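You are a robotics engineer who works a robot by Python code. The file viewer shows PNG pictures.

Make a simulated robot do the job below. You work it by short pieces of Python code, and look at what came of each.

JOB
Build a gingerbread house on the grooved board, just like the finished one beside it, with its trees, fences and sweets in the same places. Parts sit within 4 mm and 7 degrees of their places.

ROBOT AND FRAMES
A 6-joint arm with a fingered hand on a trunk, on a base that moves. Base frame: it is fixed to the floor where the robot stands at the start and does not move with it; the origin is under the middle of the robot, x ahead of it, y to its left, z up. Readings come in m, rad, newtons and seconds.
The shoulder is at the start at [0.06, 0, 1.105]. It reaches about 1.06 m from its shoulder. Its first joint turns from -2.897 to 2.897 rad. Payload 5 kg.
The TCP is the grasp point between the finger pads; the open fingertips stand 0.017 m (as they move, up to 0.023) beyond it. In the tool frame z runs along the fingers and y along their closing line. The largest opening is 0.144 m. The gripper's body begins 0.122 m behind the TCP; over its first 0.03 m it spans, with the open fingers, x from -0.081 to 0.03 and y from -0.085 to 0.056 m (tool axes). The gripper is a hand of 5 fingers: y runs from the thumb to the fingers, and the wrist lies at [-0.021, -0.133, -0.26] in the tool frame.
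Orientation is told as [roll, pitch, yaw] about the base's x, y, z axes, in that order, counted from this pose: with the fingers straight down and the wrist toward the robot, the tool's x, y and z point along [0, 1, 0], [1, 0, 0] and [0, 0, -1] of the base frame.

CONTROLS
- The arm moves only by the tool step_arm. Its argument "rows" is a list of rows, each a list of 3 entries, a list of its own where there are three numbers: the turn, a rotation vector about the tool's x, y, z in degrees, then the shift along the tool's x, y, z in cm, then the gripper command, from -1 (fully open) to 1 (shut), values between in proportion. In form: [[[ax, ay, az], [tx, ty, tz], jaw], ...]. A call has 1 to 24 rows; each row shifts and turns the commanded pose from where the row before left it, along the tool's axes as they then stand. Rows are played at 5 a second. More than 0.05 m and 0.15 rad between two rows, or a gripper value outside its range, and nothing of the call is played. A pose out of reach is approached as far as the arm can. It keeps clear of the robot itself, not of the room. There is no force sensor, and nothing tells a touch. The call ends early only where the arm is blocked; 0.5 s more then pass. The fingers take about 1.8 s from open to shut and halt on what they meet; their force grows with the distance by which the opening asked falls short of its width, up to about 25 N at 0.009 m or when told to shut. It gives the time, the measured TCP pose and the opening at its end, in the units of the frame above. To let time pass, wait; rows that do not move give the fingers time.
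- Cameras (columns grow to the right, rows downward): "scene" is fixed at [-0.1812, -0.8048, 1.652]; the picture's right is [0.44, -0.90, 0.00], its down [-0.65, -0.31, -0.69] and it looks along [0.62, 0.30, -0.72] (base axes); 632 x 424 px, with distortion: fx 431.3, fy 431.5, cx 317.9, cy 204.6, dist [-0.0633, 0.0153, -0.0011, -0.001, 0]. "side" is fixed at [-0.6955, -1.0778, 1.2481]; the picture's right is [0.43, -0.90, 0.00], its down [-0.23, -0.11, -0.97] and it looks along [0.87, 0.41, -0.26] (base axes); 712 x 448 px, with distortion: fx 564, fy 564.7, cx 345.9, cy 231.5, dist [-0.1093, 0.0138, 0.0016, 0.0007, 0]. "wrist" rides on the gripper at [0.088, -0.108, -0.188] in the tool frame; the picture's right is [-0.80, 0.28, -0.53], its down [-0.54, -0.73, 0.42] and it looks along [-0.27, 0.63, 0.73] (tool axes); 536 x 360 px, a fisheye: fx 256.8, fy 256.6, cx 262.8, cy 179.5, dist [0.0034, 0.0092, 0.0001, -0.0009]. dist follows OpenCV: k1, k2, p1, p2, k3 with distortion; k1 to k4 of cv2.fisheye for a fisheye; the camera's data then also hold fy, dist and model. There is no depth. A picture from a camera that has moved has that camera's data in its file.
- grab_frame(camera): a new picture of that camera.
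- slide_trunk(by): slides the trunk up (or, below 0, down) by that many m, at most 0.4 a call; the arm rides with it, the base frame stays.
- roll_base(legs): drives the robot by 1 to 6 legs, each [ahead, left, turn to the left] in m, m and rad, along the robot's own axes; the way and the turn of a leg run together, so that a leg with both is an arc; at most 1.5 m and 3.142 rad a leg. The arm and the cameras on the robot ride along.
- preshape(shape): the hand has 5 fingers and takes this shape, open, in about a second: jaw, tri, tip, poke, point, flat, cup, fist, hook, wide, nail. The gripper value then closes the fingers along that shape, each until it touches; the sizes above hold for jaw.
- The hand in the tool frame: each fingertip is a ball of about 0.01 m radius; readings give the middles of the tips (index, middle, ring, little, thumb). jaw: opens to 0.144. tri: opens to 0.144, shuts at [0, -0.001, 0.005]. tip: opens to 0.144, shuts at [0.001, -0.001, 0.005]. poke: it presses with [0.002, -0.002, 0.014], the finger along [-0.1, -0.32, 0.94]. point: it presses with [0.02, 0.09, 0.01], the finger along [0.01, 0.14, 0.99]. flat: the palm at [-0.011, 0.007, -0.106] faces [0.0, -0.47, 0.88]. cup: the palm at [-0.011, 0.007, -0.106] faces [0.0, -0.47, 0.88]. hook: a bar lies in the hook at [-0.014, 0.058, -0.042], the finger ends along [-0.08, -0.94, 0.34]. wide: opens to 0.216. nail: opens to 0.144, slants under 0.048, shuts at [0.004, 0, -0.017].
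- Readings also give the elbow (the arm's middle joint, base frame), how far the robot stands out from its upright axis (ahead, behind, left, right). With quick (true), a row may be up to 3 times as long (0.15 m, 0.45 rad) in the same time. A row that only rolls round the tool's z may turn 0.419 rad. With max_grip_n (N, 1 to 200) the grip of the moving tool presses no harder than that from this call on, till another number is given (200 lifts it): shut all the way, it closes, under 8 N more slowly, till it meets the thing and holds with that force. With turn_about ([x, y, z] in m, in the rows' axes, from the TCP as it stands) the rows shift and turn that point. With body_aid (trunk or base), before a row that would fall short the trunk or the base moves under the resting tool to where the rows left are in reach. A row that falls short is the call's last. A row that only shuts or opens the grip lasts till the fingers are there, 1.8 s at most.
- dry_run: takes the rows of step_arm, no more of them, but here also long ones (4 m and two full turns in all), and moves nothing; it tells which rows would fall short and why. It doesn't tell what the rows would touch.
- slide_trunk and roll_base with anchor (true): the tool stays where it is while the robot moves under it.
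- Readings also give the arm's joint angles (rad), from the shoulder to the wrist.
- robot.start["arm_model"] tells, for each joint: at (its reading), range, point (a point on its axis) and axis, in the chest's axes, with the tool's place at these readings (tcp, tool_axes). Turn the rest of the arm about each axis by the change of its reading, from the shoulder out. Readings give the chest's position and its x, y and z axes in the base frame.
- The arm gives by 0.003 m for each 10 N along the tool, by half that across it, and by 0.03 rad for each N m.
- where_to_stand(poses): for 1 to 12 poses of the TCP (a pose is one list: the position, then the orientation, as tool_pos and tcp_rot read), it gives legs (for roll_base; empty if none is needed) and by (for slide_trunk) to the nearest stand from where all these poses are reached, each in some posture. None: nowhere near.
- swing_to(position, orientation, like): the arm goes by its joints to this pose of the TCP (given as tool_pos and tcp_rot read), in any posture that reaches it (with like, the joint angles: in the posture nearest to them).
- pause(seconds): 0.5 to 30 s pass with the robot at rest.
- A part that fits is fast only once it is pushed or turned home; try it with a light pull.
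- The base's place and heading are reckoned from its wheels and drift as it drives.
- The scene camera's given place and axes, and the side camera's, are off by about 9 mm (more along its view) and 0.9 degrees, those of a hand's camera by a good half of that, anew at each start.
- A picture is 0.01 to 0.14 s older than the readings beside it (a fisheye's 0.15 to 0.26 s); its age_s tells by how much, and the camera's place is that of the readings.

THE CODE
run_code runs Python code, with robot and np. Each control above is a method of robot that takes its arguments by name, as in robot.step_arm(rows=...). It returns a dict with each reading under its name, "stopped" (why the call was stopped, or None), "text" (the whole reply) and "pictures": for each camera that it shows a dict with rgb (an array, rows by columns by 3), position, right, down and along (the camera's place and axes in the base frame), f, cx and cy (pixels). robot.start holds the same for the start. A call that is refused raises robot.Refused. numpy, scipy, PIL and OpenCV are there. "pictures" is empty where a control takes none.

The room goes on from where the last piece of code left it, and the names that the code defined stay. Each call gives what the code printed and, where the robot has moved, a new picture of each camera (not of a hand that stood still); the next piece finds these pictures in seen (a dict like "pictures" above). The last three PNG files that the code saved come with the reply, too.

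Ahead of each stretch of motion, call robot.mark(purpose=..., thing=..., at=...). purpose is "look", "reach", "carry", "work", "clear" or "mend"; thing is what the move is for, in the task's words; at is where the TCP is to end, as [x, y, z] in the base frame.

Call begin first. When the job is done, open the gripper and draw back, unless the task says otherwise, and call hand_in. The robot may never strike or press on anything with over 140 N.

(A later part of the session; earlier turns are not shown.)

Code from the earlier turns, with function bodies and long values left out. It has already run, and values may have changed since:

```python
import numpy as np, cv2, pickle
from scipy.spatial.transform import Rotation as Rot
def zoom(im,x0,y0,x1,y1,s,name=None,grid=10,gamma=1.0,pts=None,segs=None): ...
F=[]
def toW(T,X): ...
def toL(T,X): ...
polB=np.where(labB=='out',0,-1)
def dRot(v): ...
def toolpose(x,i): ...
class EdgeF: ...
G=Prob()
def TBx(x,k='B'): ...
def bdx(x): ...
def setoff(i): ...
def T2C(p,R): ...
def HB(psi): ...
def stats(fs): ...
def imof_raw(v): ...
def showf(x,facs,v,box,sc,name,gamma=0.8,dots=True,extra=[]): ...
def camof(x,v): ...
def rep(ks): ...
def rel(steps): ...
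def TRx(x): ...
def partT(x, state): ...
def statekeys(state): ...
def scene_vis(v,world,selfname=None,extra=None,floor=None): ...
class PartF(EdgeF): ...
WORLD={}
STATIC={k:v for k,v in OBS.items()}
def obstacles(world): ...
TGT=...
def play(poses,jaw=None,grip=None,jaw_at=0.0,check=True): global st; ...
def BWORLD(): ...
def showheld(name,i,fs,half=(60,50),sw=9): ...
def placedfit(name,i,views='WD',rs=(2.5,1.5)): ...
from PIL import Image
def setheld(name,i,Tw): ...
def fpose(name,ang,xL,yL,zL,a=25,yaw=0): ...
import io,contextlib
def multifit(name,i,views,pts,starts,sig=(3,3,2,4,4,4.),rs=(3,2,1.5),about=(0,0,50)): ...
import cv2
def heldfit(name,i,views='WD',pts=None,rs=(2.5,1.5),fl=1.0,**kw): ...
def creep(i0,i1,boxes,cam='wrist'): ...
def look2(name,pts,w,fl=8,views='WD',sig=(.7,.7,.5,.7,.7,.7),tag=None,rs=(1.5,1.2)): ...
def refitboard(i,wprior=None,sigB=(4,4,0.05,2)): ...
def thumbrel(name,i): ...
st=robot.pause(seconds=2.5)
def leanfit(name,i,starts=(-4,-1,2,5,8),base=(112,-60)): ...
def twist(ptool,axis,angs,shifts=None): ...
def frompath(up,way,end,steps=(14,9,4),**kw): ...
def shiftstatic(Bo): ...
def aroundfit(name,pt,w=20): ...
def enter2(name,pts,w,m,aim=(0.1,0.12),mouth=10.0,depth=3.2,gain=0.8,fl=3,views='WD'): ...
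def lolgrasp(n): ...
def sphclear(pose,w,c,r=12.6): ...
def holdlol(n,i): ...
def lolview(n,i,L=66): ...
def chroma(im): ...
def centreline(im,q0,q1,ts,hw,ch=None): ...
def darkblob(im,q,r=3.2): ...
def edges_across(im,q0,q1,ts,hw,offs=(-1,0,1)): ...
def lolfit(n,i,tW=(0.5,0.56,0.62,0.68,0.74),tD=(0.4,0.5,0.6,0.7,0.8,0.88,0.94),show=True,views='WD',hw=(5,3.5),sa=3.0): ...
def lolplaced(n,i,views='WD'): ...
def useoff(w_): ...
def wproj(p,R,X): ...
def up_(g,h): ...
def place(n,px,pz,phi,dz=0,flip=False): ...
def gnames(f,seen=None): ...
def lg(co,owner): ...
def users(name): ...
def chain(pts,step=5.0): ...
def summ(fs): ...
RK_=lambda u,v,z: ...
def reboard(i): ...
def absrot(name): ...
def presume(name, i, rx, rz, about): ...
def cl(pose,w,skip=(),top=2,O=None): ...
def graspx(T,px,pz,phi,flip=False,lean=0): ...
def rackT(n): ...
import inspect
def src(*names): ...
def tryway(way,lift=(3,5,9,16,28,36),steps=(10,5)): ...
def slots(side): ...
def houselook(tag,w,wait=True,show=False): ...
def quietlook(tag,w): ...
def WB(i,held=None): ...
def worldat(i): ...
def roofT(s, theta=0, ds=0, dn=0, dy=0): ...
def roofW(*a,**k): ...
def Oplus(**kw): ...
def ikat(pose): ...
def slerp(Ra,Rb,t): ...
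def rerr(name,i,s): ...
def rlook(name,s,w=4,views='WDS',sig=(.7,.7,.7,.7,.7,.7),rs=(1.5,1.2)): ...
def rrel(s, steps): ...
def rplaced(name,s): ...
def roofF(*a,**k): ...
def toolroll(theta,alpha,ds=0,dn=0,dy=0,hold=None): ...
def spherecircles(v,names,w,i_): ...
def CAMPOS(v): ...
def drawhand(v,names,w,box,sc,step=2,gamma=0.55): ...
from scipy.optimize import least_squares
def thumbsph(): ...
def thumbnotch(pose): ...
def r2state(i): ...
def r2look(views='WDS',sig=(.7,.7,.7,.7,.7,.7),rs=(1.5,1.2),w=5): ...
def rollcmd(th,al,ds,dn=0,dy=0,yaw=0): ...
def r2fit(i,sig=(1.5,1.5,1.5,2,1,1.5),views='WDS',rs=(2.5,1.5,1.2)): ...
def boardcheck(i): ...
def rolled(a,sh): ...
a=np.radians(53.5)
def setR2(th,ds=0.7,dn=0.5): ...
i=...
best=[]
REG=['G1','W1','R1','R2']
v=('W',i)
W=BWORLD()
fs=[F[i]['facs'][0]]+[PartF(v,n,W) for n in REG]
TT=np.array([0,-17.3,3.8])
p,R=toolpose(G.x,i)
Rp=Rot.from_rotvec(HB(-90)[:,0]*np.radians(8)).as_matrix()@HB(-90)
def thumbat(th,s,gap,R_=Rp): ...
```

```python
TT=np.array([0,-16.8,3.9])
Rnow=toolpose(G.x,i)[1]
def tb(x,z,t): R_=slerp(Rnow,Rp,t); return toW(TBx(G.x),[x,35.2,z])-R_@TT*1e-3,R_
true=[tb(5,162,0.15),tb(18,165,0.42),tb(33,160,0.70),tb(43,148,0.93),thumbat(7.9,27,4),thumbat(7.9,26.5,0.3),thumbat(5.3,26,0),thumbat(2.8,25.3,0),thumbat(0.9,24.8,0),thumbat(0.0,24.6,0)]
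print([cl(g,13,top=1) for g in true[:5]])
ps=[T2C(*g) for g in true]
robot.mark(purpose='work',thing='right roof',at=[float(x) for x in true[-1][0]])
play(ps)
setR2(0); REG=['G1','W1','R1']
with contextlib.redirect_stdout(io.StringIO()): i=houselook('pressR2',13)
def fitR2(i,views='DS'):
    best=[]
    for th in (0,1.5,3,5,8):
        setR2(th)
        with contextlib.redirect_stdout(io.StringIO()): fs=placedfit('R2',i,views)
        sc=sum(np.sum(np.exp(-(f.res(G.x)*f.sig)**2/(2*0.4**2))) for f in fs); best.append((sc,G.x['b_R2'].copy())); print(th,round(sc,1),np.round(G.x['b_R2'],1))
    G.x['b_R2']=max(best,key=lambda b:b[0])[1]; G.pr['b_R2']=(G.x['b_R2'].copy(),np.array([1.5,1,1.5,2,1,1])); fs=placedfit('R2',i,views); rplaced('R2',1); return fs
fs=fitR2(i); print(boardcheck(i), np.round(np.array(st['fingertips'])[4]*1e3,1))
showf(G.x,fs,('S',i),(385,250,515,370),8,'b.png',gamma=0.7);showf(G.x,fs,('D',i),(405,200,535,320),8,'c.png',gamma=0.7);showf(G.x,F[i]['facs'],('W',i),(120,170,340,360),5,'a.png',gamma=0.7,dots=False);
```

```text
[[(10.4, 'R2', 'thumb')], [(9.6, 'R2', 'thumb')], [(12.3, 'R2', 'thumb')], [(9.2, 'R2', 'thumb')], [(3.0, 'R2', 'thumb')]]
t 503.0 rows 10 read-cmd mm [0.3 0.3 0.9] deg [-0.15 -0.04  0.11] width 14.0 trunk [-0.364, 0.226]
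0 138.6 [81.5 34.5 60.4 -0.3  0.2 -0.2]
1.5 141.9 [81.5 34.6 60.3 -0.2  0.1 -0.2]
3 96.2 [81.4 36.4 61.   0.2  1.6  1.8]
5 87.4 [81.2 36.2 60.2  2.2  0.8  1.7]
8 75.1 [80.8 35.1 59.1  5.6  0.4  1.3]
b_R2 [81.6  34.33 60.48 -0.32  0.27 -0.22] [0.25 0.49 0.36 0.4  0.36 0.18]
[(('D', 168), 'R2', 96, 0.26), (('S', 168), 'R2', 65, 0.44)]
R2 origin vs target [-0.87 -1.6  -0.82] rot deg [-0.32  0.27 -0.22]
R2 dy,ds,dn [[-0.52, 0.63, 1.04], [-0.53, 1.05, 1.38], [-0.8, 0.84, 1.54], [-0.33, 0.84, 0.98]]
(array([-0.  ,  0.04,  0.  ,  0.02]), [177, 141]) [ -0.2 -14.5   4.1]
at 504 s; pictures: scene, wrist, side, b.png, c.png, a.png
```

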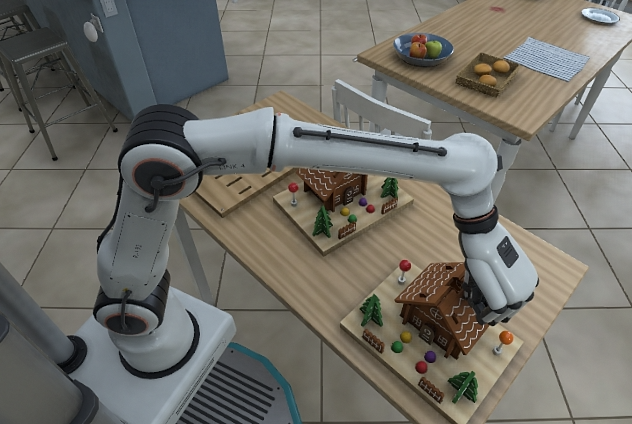

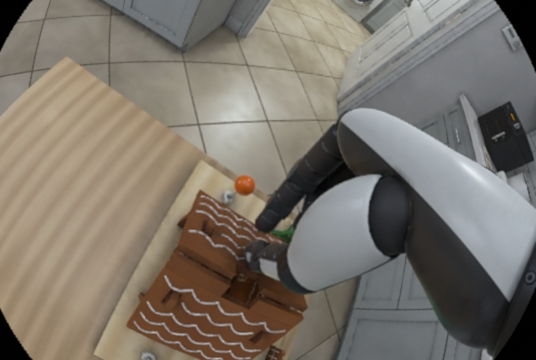

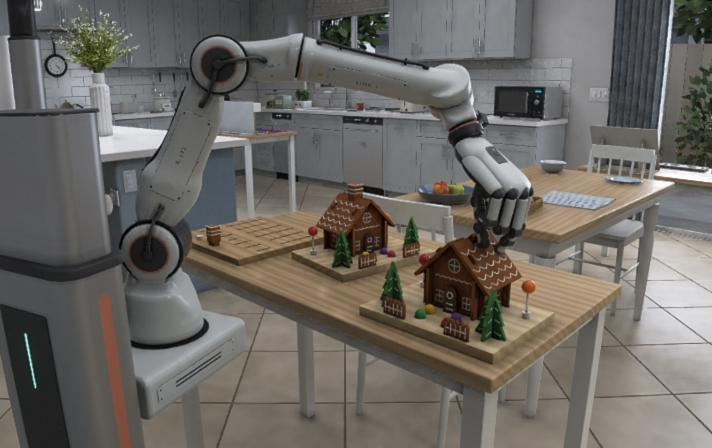

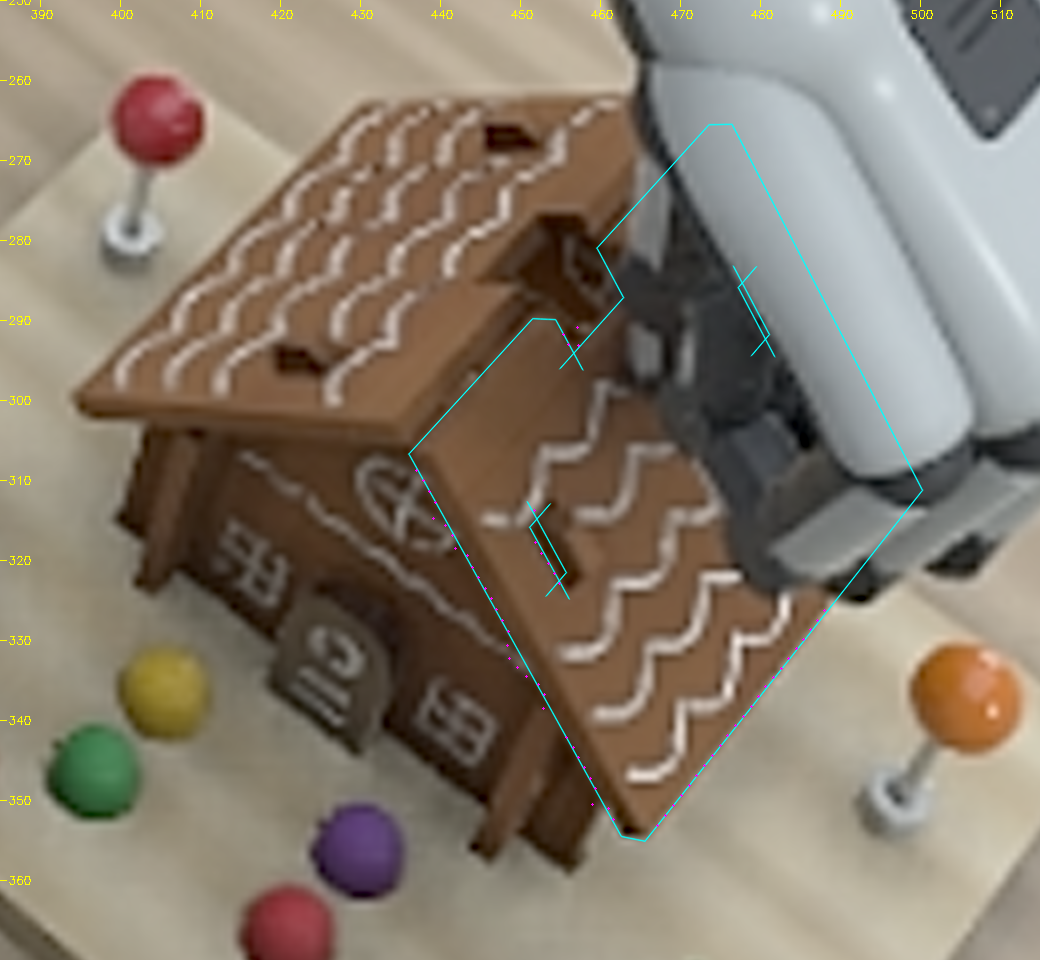

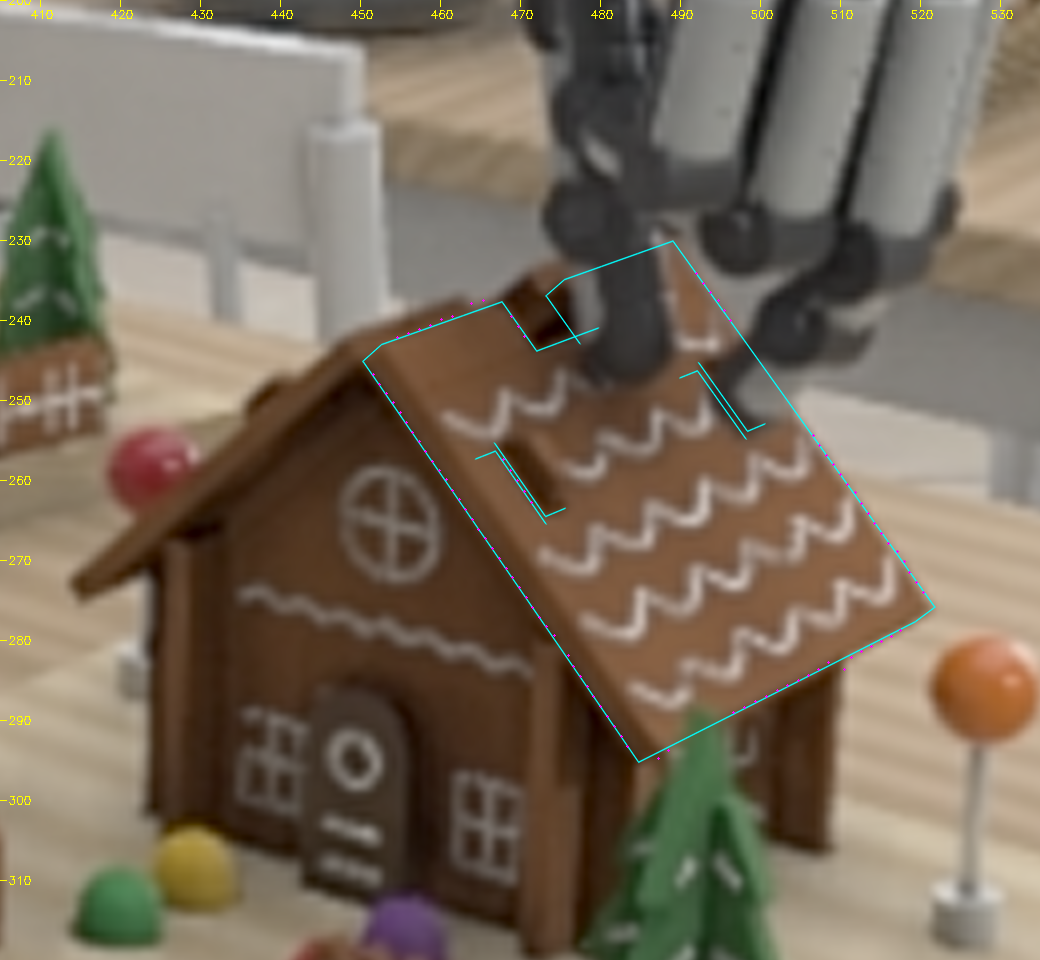

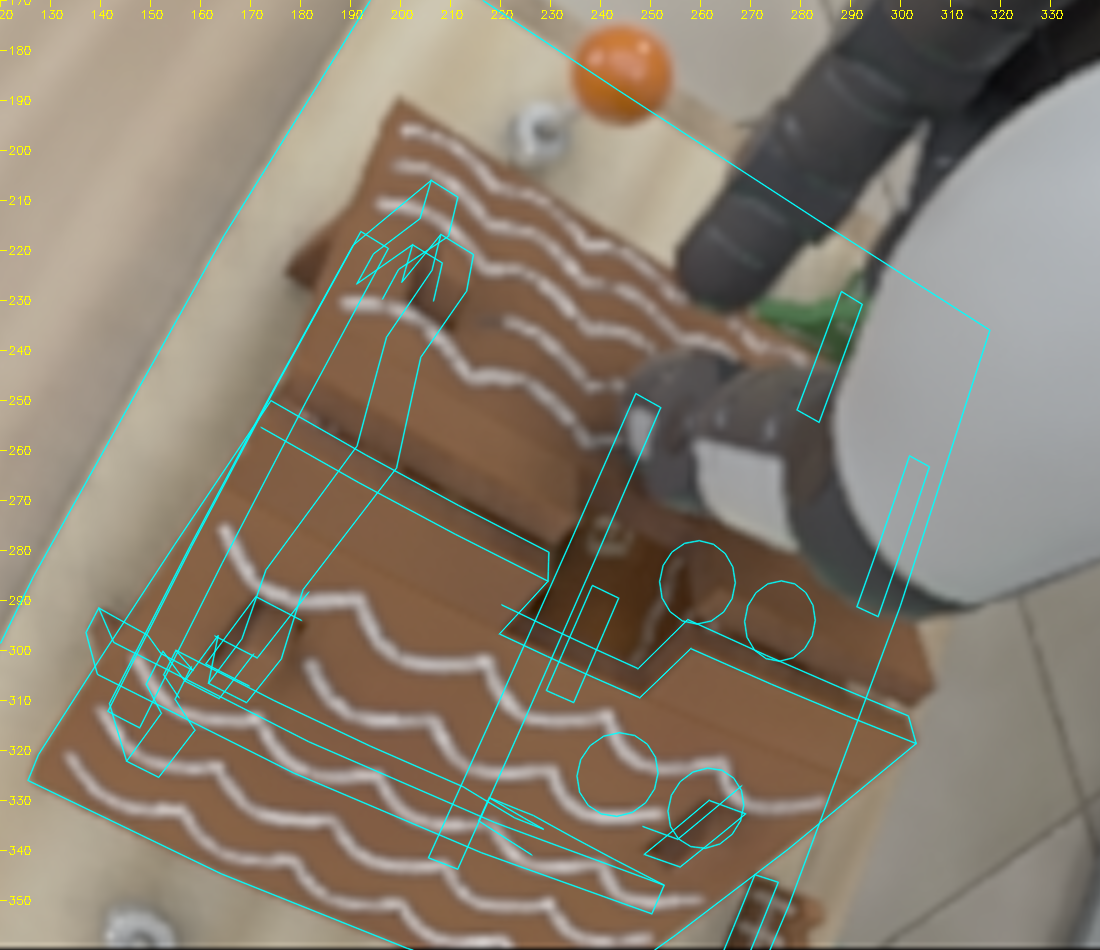

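```python
print(WORLD['chim'], G.x['r_chim'], STATIC['mchim'][0][0], G.x['p_mchim'])
ims=[]
for j in (77,85,94,102,126,143,144,153):
    cam=camof(G.x,('W',j)); T=partT(G.x,WORLD['chim'][1]); X=toW(TRx(G.x),[30,160,27]); q=cam.proj(X[None])[0]; d=toL(TRx(G.x),cam.C)
    print(j,np.round(q),np.round(d-[30,160,27]))
    h=int(max(22,cam.fx*0.042/np.linalg.norm(cam.C-X))); x0,y0=int(q[0]-h),int(q[1]-h)
    if x0<0 or y0<0 or x0+2*h>536 or y0+2*h>360:
        x0=min(max(x0,0),536-2*h); y0=min(max(y0,0),360-2*h)
    c=zoom(imof_raw(('W',j)),x0,y0,x0+2*h,y0+2*h,420/(2*h),None,gamma=0.65); ims.append(cv2.resize(c,(420,420)))
Image.fromarray(np.vstack([np.hstack(ims[:4]),np.hstack(ims[4:])])).save('a.png')
a=zoom(imof_raw(('S',160)),178,152,212,188,14,None,gamma=0.7); b=zoom(imof_raw(('D',160)),197,216,231,252,14,None,gamma=0.7)
c=zoom(imof_raw(('S',160)),320,127,354,163,14,None,gamma=0.7); d=zoom(imof_raw(('D',160)),338,174,372,210,14,None,gamma=0.7)
Image.fromarray(np.vstack([np.hstack([a,b]),np.hstack([c,d])])).save('b.png')
```

```text
(([array([[-16.,   0.],
       [ 16.,   0.],
       [ 16.,  55.],
       [-16.,  55.]])], 32), ('rack', 'r_chim', array([[1., 0., 0.],
       [0., 1., 0.],
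       [0., 0., 1.]]), None)) [ 30. 160.   0.   0.   0.   0.] [ 0.6093 -0.4758  0.821 ] [ 607.6007 -476.4399  992.6143]
77 [154. 264.] [-34. -45. 216.]
85 [190. 209.] [-51. -92. 185.]
94 [133. 316.] [-36.   3. 169.]
102 [218. 316.] [-87. -29. 222.]
126 [ 89. 152.] [ 115. -120.  277.]
143 [118.  95.] [ 111. -149.  256.]
144 [121.  84.] [ 107. -149.  230.]
153 [ 49. 164.] [105. -73. 230.]
at 504 s; pictures: a.png, b.png
```

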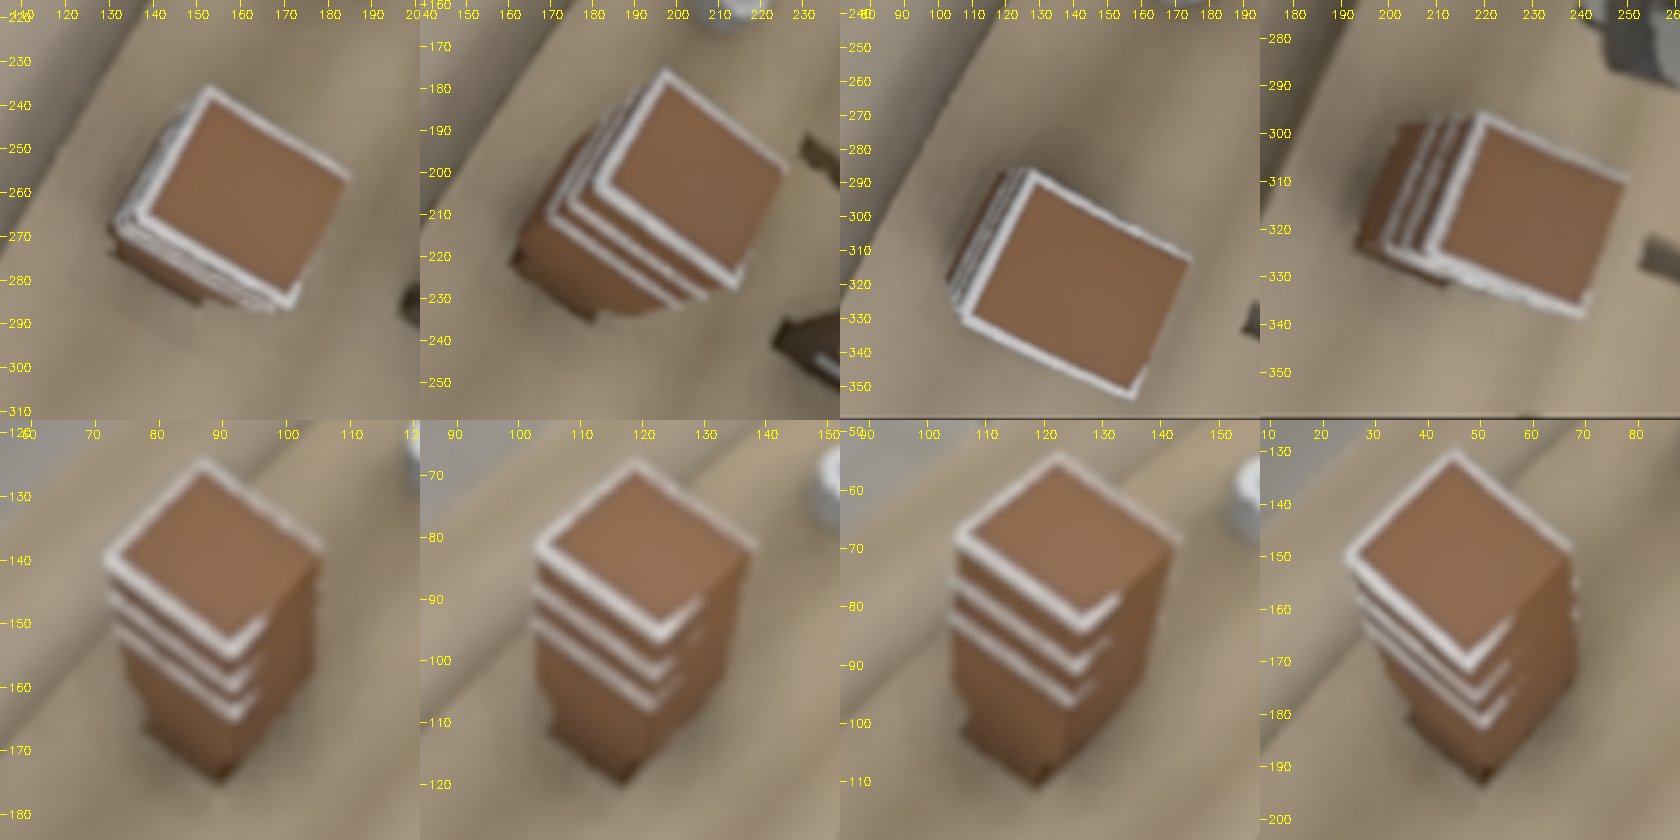

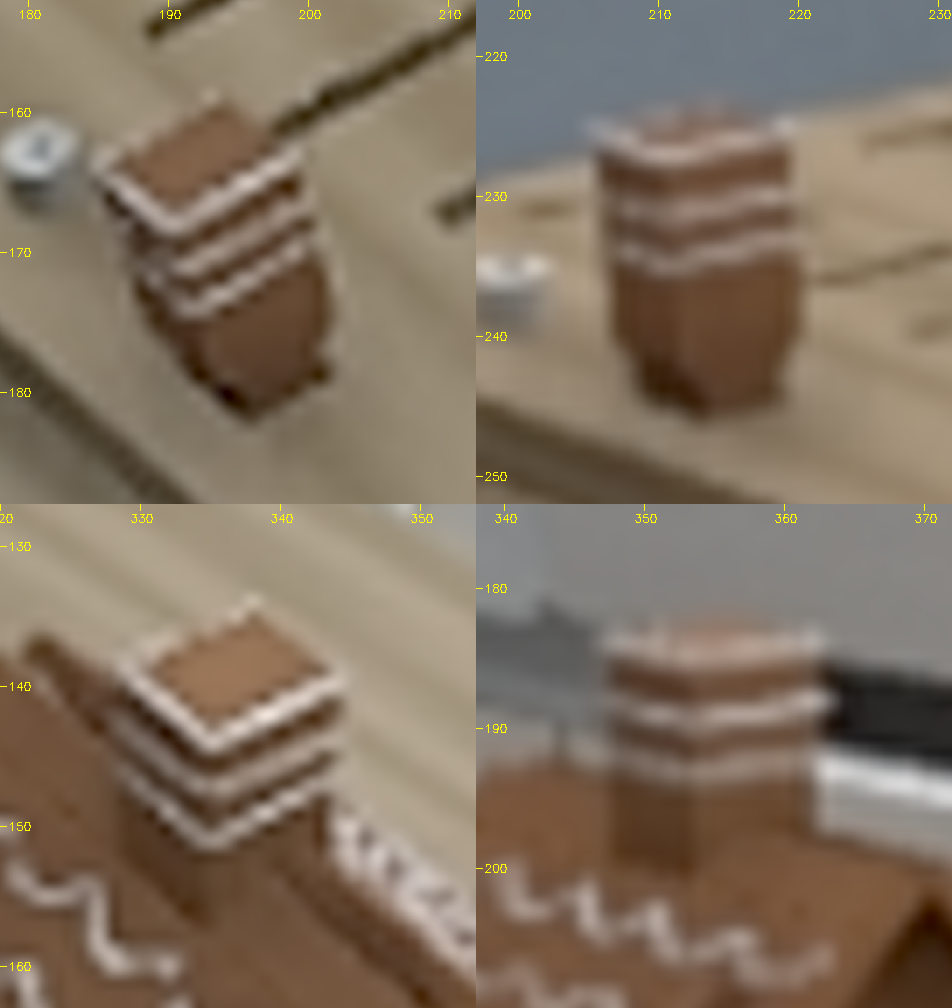

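```python
CK=[None,None]
def chloop(s):
    a,t,H,f,z0,z1=s; return np.array([[f,0],[f,z0],[a,z1],[a,H],[-a,H],[-a,z1],[-f,z0],[-f,0]])
def setck(x): CK[0]=[chloop(x['s_chim'])]; CK[1]=float(x['s_chim'][1])
G.var('s_chim',[15,26,64,9.7,16,21.3],[2,2,3,2,3,3]); setck(G.x)
G.var('r_chim',[30,160,-10,0,0,0],[3,3,0.05,1,1,2])
WORLD['chim']=(CK,('rack','r_chim',np.eye(3),None))
def chimF(v,W,name='chim',**k):
    f=PartF(v,name,W,**k); g0=f.geo
    def geo(x): setck(x); return g0(x)
    f.geo=geo; f.keys=list(f.keys)+['s_chim']; return f
Wc={'chim':WORLD['chim']}
frs=[77,85,94,102,126,143,144,153]
fsC=[chimF(('W',j),Wc) for j in frs]+[chimF((c,160),Wc) for c in 'SD']
G.solve(fsC,free=['r_chim'],rs=(5,3,2),it=2); setck(G.x); rep(['r_chim'])
G.solve(fsC,free=['r_chim','s_chim'],rs=(3,2,1.5),it=3); setck(G.x); rep(['r_chim','s_chim']); stats(fsC)
def chimsheet(fs_,name='a.png',ctr=(0,0,35),part='chim'):
    ims=[]
    for f in fs_:
        cam=camof(G.x,f.v); X=toW(partT(G.x,f.state),ctr); q=cam.proj(X[None])[0]; h=int(max(14,cam.fx*0.042/np.linalg.norm(cam.C-X))); H_,W_=imof_raw(f.v).shape[:2]
        x0=min(max(int(q[0]-h),0),W_-2*h); y0=min(max(int(q[1]-h),0),H_-2*h)
        ims.append(cv2.resize(showf(G.x,[f],f.v,(x0,y0,x0+2*h,y0+2*h),420/(2*h),None,gamma=0.65),(420,420)))
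    while len(ims)%4: ims.append(0*ims[0])
    Image.fromarray(np.vstack([np.hstack(ims[k:k+4]) for k in range(0,len(ims),4)])).save(name)
chimsheet(fsC)
```

```text
Traceback (most recent call last):
  File "code262", line 14, in <module>
    fsC=[chimF(('W',j),Wc) for j in frs]+[chimF((c,160),Wc) for c in 'SD']
         ~~~~~^^^^^^^^^^^^
  File "code262", line 9, in chimF
    f=PartF(v,name,W,**k); g0=f.geo
AttributeError: 'list' object has no attribute 'startswith'
at 504 s; pictures: none, as the robot has not moved
```

```python
CK=([chloop(G.x['s_chim'])],np.array(26.0))
def setck(x): CK[0][0][:]=chloop(x['s_chim']); CK[1][...]=x['s_chim'][1]
WORLD['chim']=(CK,('rack','r_chim',np.eye(3),None)); Wc={'chim':WORLD['chim']}
fsC=[chimF(('W',j),Wc) for j in frs]+[chimF((c,160),Wc) for c in 'SD']
G.solve(fsC,free=['r_chim'],rs=(5,3,2),it=2); setck(G.x); rep(['r_chim'])
G.solve(fsC,free=['r_chim','s_chim'],rs=(3,2,1.5),it=3); setck(G.x); rep(['r_chim','s_chim']); stats(fsC)
def chimsheet(fs_,name='a.png',ctr=(0,0,35),part='chim'):
    ims=[]
    for f in fs_:
        cam=camof(G.x,f.v); X=toW(partT(G.x,f.state),ctr); q=cam.proj(X[None])[0]; h=int(max(14,cam.fx*0.042/np.linalg.norm(cam.C-X))); H_,W_=imof_raw(f.v).shape[:2]
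        x0=min(max(int(q[0]-h),0),W_-2*h); y0=min(max(int(q[1]-h),0),H_-2*h)
        ims.append(cv2.resize(showf(G.x,[f],f.v,(x0,y0,x0+2*h,y0+2*h),420/(2*h),None,gamma=0.65),(420,420)))
    while len(ims)%4: ims.append(0*ims[0])
    Image.fromarray(np.vstack([np.hstack(ims[k:k+4]) for k in range(0,len(ims),4)])).save(name)
chimsheet(fsC)
```

```text
Traceback (most recent call last):
  File "code263", line 4, in <module>
    fsC=[chimF(('W',j),Wc) for j in frs]+[chimF((c,160),Wc) for c in 'SD']
         ~~~~~^^^^^^^^^^^^
  File "code262", line 9, in chimF
    f=PartF(v,name,W,**k); g0=f.geo
AttributeError: 'tuple' object has no attribute 'startswith'
at 504 s; pictures: none, as the robot has not moved
```

```python
import dis
f=F[168]['facs'][0]; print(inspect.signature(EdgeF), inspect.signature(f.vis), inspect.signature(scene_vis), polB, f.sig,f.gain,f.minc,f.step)
print([m for m in dir(EdgeF) if not m.startswith('_')], [m for m in PartF.__dict__ if not m.startswith('__')])
pf=F[168]['facs'][1]; print(pf.pol if not callable(pf.pol) else 'callable', pf.keys, pf.sig,pf.gain,pf.minc,pf.step)
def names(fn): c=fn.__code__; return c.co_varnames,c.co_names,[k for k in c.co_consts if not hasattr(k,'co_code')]
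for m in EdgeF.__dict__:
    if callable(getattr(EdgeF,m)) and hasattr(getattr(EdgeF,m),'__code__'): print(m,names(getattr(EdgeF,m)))
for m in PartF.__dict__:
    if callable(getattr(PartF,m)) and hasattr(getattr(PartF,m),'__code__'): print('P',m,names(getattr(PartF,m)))
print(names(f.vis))
```

```text
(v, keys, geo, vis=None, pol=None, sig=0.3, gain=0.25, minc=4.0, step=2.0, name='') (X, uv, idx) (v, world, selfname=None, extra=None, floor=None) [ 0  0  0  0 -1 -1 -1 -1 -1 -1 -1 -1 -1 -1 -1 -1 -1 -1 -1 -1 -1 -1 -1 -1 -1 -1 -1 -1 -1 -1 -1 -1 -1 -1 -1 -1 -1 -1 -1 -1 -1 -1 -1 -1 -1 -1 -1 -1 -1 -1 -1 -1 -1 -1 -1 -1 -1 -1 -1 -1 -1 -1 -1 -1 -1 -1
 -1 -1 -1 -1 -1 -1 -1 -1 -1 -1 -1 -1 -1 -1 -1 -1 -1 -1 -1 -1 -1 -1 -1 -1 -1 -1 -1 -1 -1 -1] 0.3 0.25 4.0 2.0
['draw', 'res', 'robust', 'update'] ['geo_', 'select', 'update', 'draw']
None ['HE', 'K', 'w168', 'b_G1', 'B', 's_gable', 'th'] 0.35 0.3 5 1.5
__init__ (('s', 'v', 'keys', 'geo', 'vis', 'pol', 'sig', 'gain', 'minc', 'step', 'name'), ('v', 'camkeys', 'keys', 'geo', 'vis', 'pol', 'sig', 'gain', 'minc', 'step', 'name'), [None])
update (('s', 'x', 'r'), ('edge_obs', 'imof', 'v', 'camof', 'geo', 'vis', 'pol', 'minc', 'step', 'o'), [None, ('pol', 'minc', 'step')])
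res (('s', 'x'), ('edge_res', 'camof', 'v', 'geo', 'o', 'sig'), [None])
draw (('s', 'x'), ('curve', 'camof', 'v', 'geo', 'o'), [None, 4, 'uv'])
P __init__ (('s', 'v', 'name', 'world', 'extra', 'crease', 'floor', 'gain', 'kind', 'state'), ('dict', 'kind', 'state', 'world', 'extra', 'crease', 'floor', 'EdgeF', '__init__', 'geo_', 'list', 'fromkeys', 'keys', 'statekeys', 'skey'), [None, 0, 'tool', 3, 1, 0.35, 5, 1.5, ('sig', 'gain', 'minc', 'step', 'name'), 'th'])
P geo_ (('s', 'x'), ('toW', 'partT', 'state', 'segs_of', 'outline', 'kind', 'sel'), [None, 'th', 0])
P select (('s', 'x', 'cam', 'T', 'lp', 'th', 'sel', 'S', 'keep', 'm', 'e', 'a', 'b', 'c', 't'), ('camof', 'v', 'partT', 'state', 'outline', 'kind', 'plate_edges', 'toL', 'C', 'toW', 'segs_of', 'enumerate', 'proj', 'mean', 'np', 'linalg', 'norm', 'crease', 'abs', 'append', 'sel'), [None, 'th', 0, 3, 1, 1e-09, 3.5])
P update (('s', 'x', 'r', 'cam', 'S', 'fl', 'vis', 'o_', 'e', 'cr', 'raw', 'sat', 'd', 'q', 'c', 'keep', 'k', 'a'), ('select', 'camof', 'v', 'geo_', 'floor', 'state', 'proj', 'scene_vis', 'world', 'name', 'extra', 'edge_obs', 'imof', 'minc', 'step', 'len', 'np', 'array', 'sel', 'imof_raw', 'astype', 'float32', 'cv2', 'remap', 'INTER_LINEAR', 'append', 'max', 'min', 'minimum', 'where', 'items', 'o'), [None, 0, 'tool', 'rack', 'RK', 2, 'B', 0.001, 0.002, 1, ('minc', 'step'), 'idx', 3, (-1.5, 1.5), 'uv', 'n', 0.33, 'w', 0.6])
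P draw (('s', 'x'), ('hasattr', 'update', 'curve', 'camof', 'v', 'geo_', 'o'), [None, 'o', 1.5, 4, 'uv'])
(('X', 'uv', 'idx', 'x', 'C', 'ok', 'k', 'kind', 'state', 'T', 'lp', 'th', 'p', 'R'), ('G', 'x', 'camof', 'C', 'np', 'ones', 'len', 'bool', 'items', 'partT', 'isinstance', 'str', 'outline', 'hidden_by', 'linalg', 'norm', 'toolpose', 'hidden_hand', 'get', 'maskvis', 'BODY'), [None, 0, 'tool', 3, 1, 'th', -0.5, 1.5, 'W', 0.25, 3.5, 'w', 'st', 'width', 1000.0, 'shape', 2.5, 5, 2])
at 504 s; pictures: none, as the robot has not moved
```

```python
from matplotlib.path import Path as MPath
class ChimF(EdgeF):
    def __init__(s,v,state,world,floor=None,rings=True,crease=False):
        s.state=state[:3]+(v[1],) if state[0]=='tool' else state; s.world=world; s.floor=floor; s.crease=crease; s.rings=rings
        EdgeF.__init__(s,v,[],s.geo_,s.vis_,sig=0.35,gain=0.3,minc=5,step=1.2,name='chim')
        s.keys=list(dict.fromkeys(list(s.keys)+list(statekeys(s.state))+['s_chim']))
    def local(s,x):
        lp=chloop(x['s_chim']); t=x['s_chim'][1]/2; n=len(lp)
        A=np.c_[lp[:,0],np.full(n,-t),lp[:,1]]; B=A+[0,2*t,0]
        return np.concatenate([np.stack([A,np.roll(A,-1,0)],1),np.stack([B,np.roll(B,-1,0)],1),np.stack([A,B],1)]),lp,t
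    def geo_(s,x):
        S_=s.local(x)[0]; return toW(partT(x,s.state),S_.reshape(-1,3)).reshape(-1,2,3)
    def vis_(s,X,uv,idx):
        x=G.x; S_,lp,t=s.local(x); T=partT(x,s.state); C=toL(T,camof(x,s.v).C); n=len(lp); P=toL(T,X)
        d=np.roll(lp,-1,0)-lp; nr=np.c_[d[:,1],-d[:,0]]; side=((C[[0,2]]-lp)*nr).sum(1)>0; fr=C[1]<-t; bk_=C[1]>t
        f1=np.r_[side,side,side]; f2=np.r_[[fr]*n,[bk_]*n,np.roll(side,1)]
        use=(f1^f2)|(s.crease&f1&f2); ok=use[idx]
        poly=MPath(lp); u=(C-P); u/=np.linalg.norm(u,axis=1)[:,None]
        for k in np.arange(1.5,70,1.5):
            Q=P+u*k; ok&=~((np.abs(Q[:,1])<t-0.3)&poly.contains_points(Q[:,[0,2]],radius=-0.6))
        H=x['s_chim'][2]
        if s.rings: ok&=P[:,2]<H-24
        if s.floor is not None: ok&=X[:,2]>s.floor
        return ok&scene_vis(s.v,{k:w for k,w in s.world.items() if k!='chim'},None,None)(X,uv,idx)
stC=WORLD['chim'][1]; rz=TRx(G.x)[0][2]
G.var('r_chim',[30,160,-10,0,0,0],[3,3,0.05,0.3,0.3,2])
fsC=[ChimF(('W',j),stC,{},floor=rz+0.0025) for j in frs]+[ChimF((c,160),stC,{},floor=rz+0.0025) for c in 'SD']
G.solve(fsC,free=['r_chim'],rs=(5,3,2),it=2); rep(['r_chim'])
G.solve(fsC,free=['r_chim','s_chim'],rs=(3,2,1.5),it=3); setck(G.x); rep(['r_chim','s_chim']); stats(fsC)
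def chimsheet(fs_,name='a.png',ctr=(0,0,35),half=0.042):
    ims=[]
    for f in fs_:
        cam=camof(G.x,f.v); X=toW(partT(G.x,f.state),ctr); q=cam.proj(X[None])[0]; h=int(max(14,cam.fx*half/np.linalg.norm(cam.C-X))); H_,W_=imof_raw(f.v).shape[:2]
        x0=min(max(int(q[0]-h),0),W_-2*h); y0=min(max(int(q[1]-h),0),H_-2*h); z=420 if len(fs_)>4 else 600
        ims.append(cv2.resize(showf(G.x,[f],f.v,(x0,y0,x0+2*h,y0+2*h),z/(2*h),None,gamma=0.65),(z,z)))
    if len(ims)<=4: Image.fromarray(np.hstack(ims)).save(name); return
    while len(ims)%4: ims.append(0*ims[0])
    Image.fromarray(np.vstack([np.hstack(ims[k:k+4]) for k in range(0,len(ims),4)])).save(name)
chimsheet(fsC)
```

```text
Traceback (most recent call last):
  File "code265", line 1, in <module>
    from matplotlib.path import Path as MPath
ModuleNotFoundError: No module named 'matplotlib'
at 504 s; pictures: none, as the robot has not moved
```

```python
def inchim(s_,Q,m=0.4):
    a,t,H,f,z0,z1=s_; half=np.interp(Q[:,2],[z0,z1],[f,a])
    return (np.abs(Q[:,1])<t/2-m)&(np.abs(Q[:,0])<half-m)&(Q[:,2]>m)&(Q[:,2]<H-m)
class ChimF(EdgeF):
    def __init__(s,v,state,world,floor=None,rings=True,crease=False):
        s.state=state[:3]+(v[1],) if state[0]=='tool' else state; s.world=world; s.floor=floor; s.crease=crease; s.rings=rings
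        EdgeF.__init__(s,v,[],s.geo_,s.vis_,sig=0.35,gain=0.3,minc=5,step=1.2,name='chim')
        s.keys=list(dict.fromkeys(list(s.keys)+list(statekeys(s.state))+['s_chim']))
    def local(s,x):
        lp=chloop(x['s_chim']); t=x['s_chim'][1]/2; n=len(lp)
        A=np.c_[lp[:,0],np.full(n,-t),lp[:,1]]; B=A+[0,2*t,0]
        return np.concatenate([np.stack([A,np.roll(A,-1,0)],1),np.stack([B,np.roll(B,-1,0)],1),np.stack([A,B],1)]),lp,t
    def geo_(s,x):
        S_=s.local(x)[0]; return toW(partT(x,s.state),S_.reshape(-1,3)).reshape(-1,2,3)
    def vis_(s,X,uv,idx):
        x=G.x; S_,lp,t=s.local(x); T=partT(x,s.state); C=toL(T,camof(x,s.v).C); n=len(lp); P=toL(T,X)
        d=np.roll(lp,-1,0)-lp; nr=np.c_[d[:,1],-d[:,0]]; side=((C[[0,2]]-lp)*nr).sum(1)>0; fr=C[1]<-t; bk_=C[1]>t
        f1=np.r_[side,side,side]; f2=np.r_[[fr]*n,[bk_]*n,np.roll(side,1)].astype(bool)
        use=(f1^f2)|(s.crease&f1&f2); ok=use[idx].copy()
        u=(C-P); u/=np.linalg.norm(u,axis=1)[:,None]
        for k in np.arange(1.5,70,1.5): ok&=~inchim(x['s_chim'],P+u*k)
        if s.rings: ok&=P[:,2]<x['s_chim'][2]-24
        if s.floor is not None: ok&=X[:,2]>s.floor
        return ok&scene_vis(s.v,{k:w for k,w in s.world.items() if k!='chim'},None,None)(X,uv,idx)
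stC=WORLD['chim'][1]; rz=TRx(G.x)[0][2]
G.var('r_chim',[30,160,-10,0,0,0],[3,3,0.05,0.3,0.3,2])
fsC=[ChimF(('W',j),stC,{},floor=rz+0.0025) for j in frs]+[ChimF((c,160),stC,{},floor=rz+0.0025) for c in 'SD']
G.solve(fsC,free=['r_chim'],rs=(5,3,2),it=2); rep(['r_chim'])
G.solve(fsC,free=['r_chim','s_chim'],rs=(3,2,1.5),it=3); setck(G.x); rep(['r_chim','s_chim']); stats(fsC)
def chimsheet(fs_,name='a.png',ctr=(0,0,35),half=0.042):
    ims=[]
    for f in fs_:
        cam=camof(G.x,f.v); X=toW(partT(G.x,f.state),ctr); q=cam.proj(X[None])[0]; h=int(max(14,cam.fx*half/np.linalg.norm(cam.C-X))); H_,W_=imof_raw(f.v).shape[:2]
        x0=min(max(int(q[0]-h),0),W_-2*h); y0=min(max(int(q[1]-h),0),H_-2*h); z=420 if len(fs_)>4 else 600
        ims.append(cv2.resize(showf(G.x,[f],f.v,(x0,y0,x0+2*h,y0+2*h),z/(2*h),None,gamma=0.65),(z,z)))
    if len(ims)<=4: Image.fromarray(np.hstack(ims)).save(name); return
    while len(ims)%4: ims.append(0*ims[0])
    Image.fromarray(np.vstack([np.hstack(ims[k:k+4]) for k in range(0,len(ims),4)])).save(name)
chimsheet(fsC)
```

```text
r_chim [ 30.8  160.48 -10.01   0.04  -0.08   2.04] [0.14 0.15 0.05 0.28 0.29 0.37]
r_chim [ 30.69 160.43 -10.     0.05  -0.05   0.77] [0.13 0.18 0.05 0.28 0.28 0.37]
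s_chim [14.13 25.8  64.   10.89 18.43 17.96] [0.12 0.3  3.   0.37 1.03 0.47]
[(('W', 77), 'chim', 42, 0.69), (('W', 85), 'chim', 53, 0.78), (('W', 94), 'chim', 38, 0.82), (('W', 102), 'chim', 44, 0.34), (('W', 126), 'chim', 39, 0.33), (('W', 143), 'chim', 42, 0.32), (('W', 144), 'chim', 45, 0.42), (('W', 153), 'chim', 48, 0.58), (('S', 160), 'chim', 19, 0.44), (('D', 160), 'chim', 23, 0.46)]
at 504 s; pictures: a.png
```

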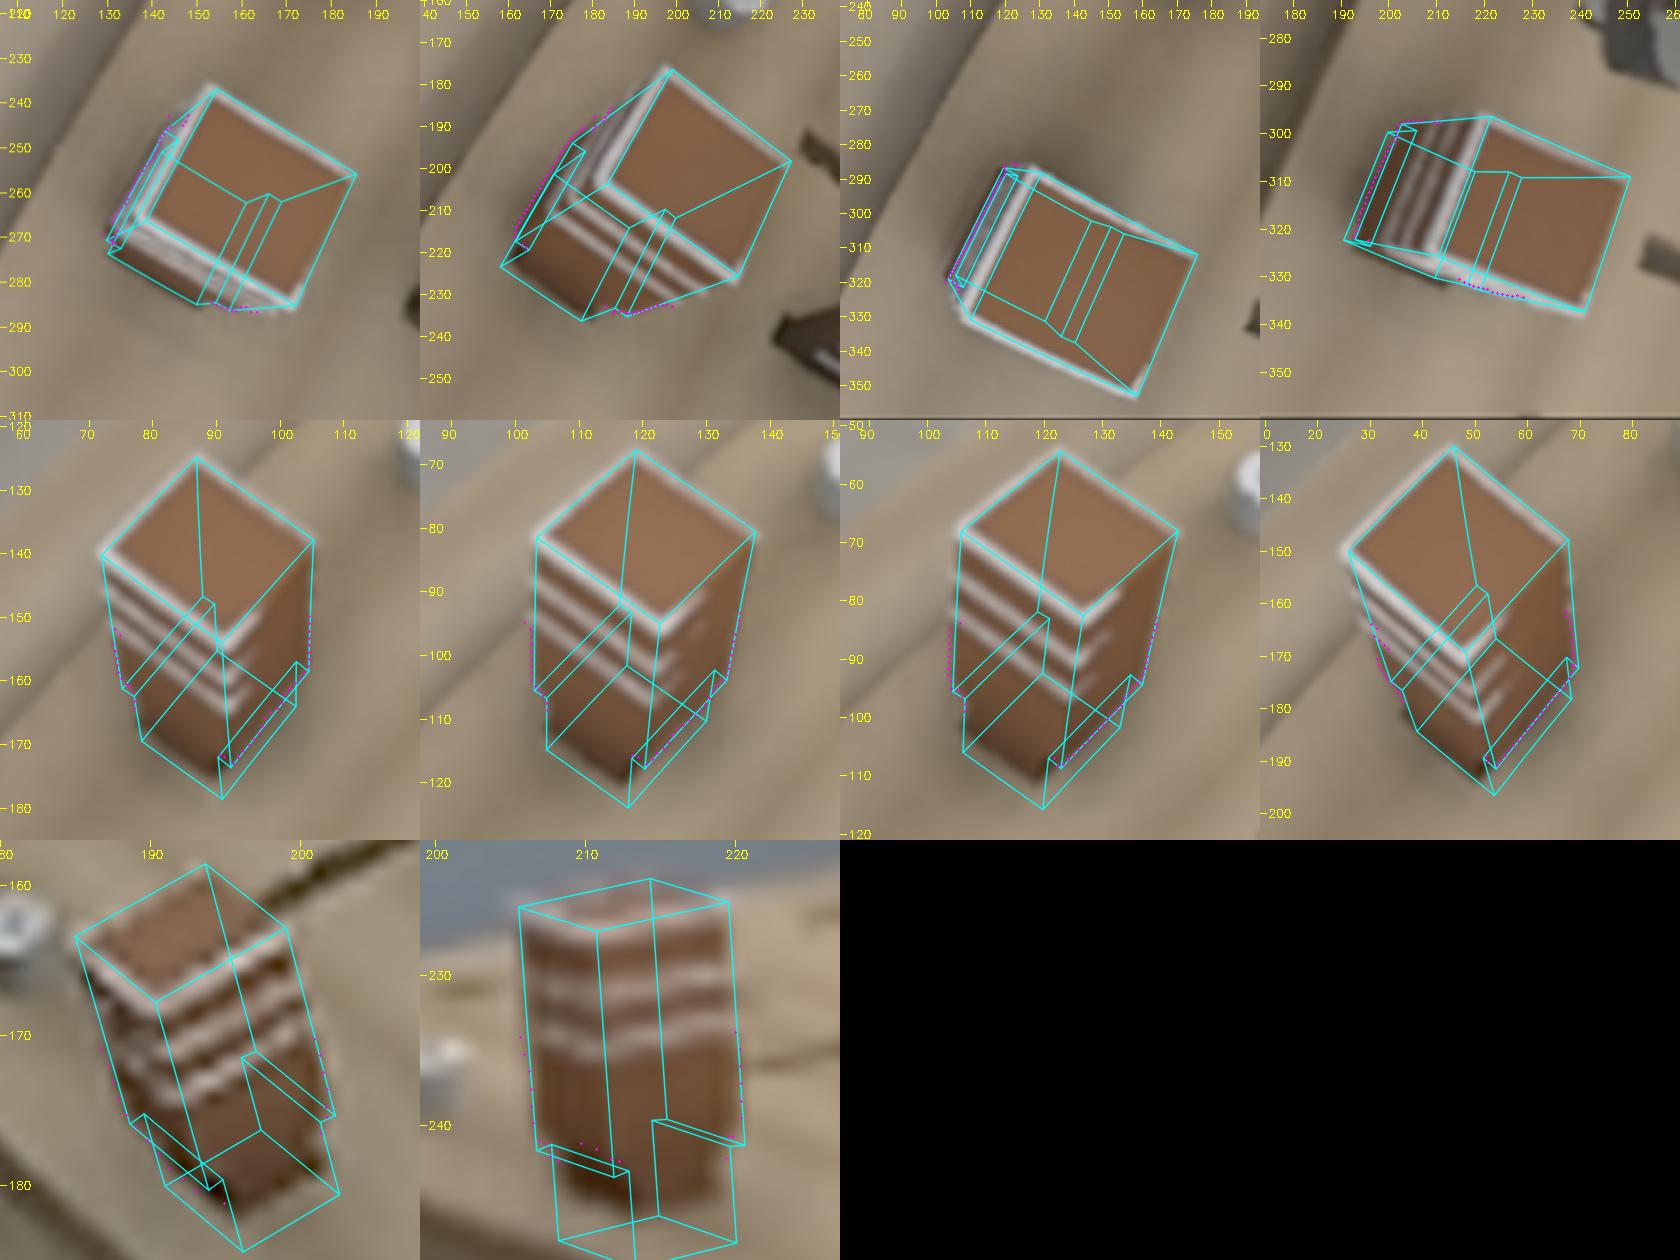

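```python
G.x['s_chim']=np.array([14.1,25.8,64,9.8,15.5,19.8]); G.pr['s_chim']=(G.x['s_chim'].copy(),np.array([.3,.3,1.5,1,1.5,1.5]))
fsC=[ChimF(('W',j),stC,{},floor=rz+0.002) for j in frs]+[ChimF((c,160),stC,{},floor=rz+0.002) for c in 'SD']
G.solve(fsC,free=['r_chim','s_chim'],rs=(2,1.5),it=3); setck(G.x); rep(['r_chim','s_chim']); stats(fsC)
G.var('mm_chim',[0,35,108.5,0,0,0],[3,3,4,1,1,2]); stM=('model','mm_chim',np.eye(3),None)
mz=TBx(G.x,'M')[0][2]
fsM=[ChimF(v,stM,{},floor=mz+0.146,rings=False) for v in (('W',160),('W',161),('S',160),('D',160),('S',143),('D',143))]
G.solve(fsM,free=['mm_chim'],rs=(4,3,2,1.5),it=2); rep(['mm_chim']); stats(fsM)
# same outline, rings included, in the rack, for a like-for-like top height
G.var('r_chim2',G.x['r_chim'].copy(),[1,1,3,.3,.3,1]); st2=('rack','r_chim2',np.eye(3),None)
fs2=[ChimF(v,st2,{},floor=rz+0.025,rings=False) for v in (('W',126),('W',143),('W',144),('W',153),('S',160),('D',160))]
G.solve(fs2,free=['r_chim2'],rs=(3,2,1.5),it=2); rep(['r_chim2'])
chimsheet(fsM[:4],ctr=(0,0,45),half=0.04); chimsheet(fsC,'b.png')
```

```text
r_chim [ 30.71 160.41 -10.     0.05   0.01   0.64] [0.13 0.17 0.05 0.28 0.28 0.36]
s_chim [14.09 25.77 64.   10.38 17.17 18.  ] [0.09 0.2  1.5  0.36 0.78 0.4 ]
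[(('W', 77), 'chim', 41, 0.58), (('W', 85), 'chim', 54, 0.8), (('W', 94), 'chim', 38, 0.72), (('W', 102), 'chim', 44, 0.39), (('W', 126), 'chim', 40, 0.35), (('W', 143), 'chim', 44, 0.34), (('W', 144), 'chim', 46, 0.46), (('W', 153), 'chim', 48, 0.59), (('S', 160), 'chim', 19, 0.49), (('D', 160), 'chim', 22, 0.46)]
mm_chim [ -1.49  32.74 108.37  -0.97   0.98  -1.78] [0.63 0.73 0.18 0.83 0.6  0.88]
[(('W', 160), 'chim', 61, 0.75), (('W', 161), 'chim', 59, 1.03), (('S', 160), 'chim', 27, 0.64), (('D', 160), 'chim', 30, 0.54), (('S', 143), 'chim', 28, 0.63), (('D', 143), 'chim', 30, 0.65)]
r_chim2 [ 30.39 160.32 -11.62   0.14  -0.16  -0.66] [0.29 0.31 0.3  0.27 0.27 0.46]
at 504 s; pictures: b.png
```

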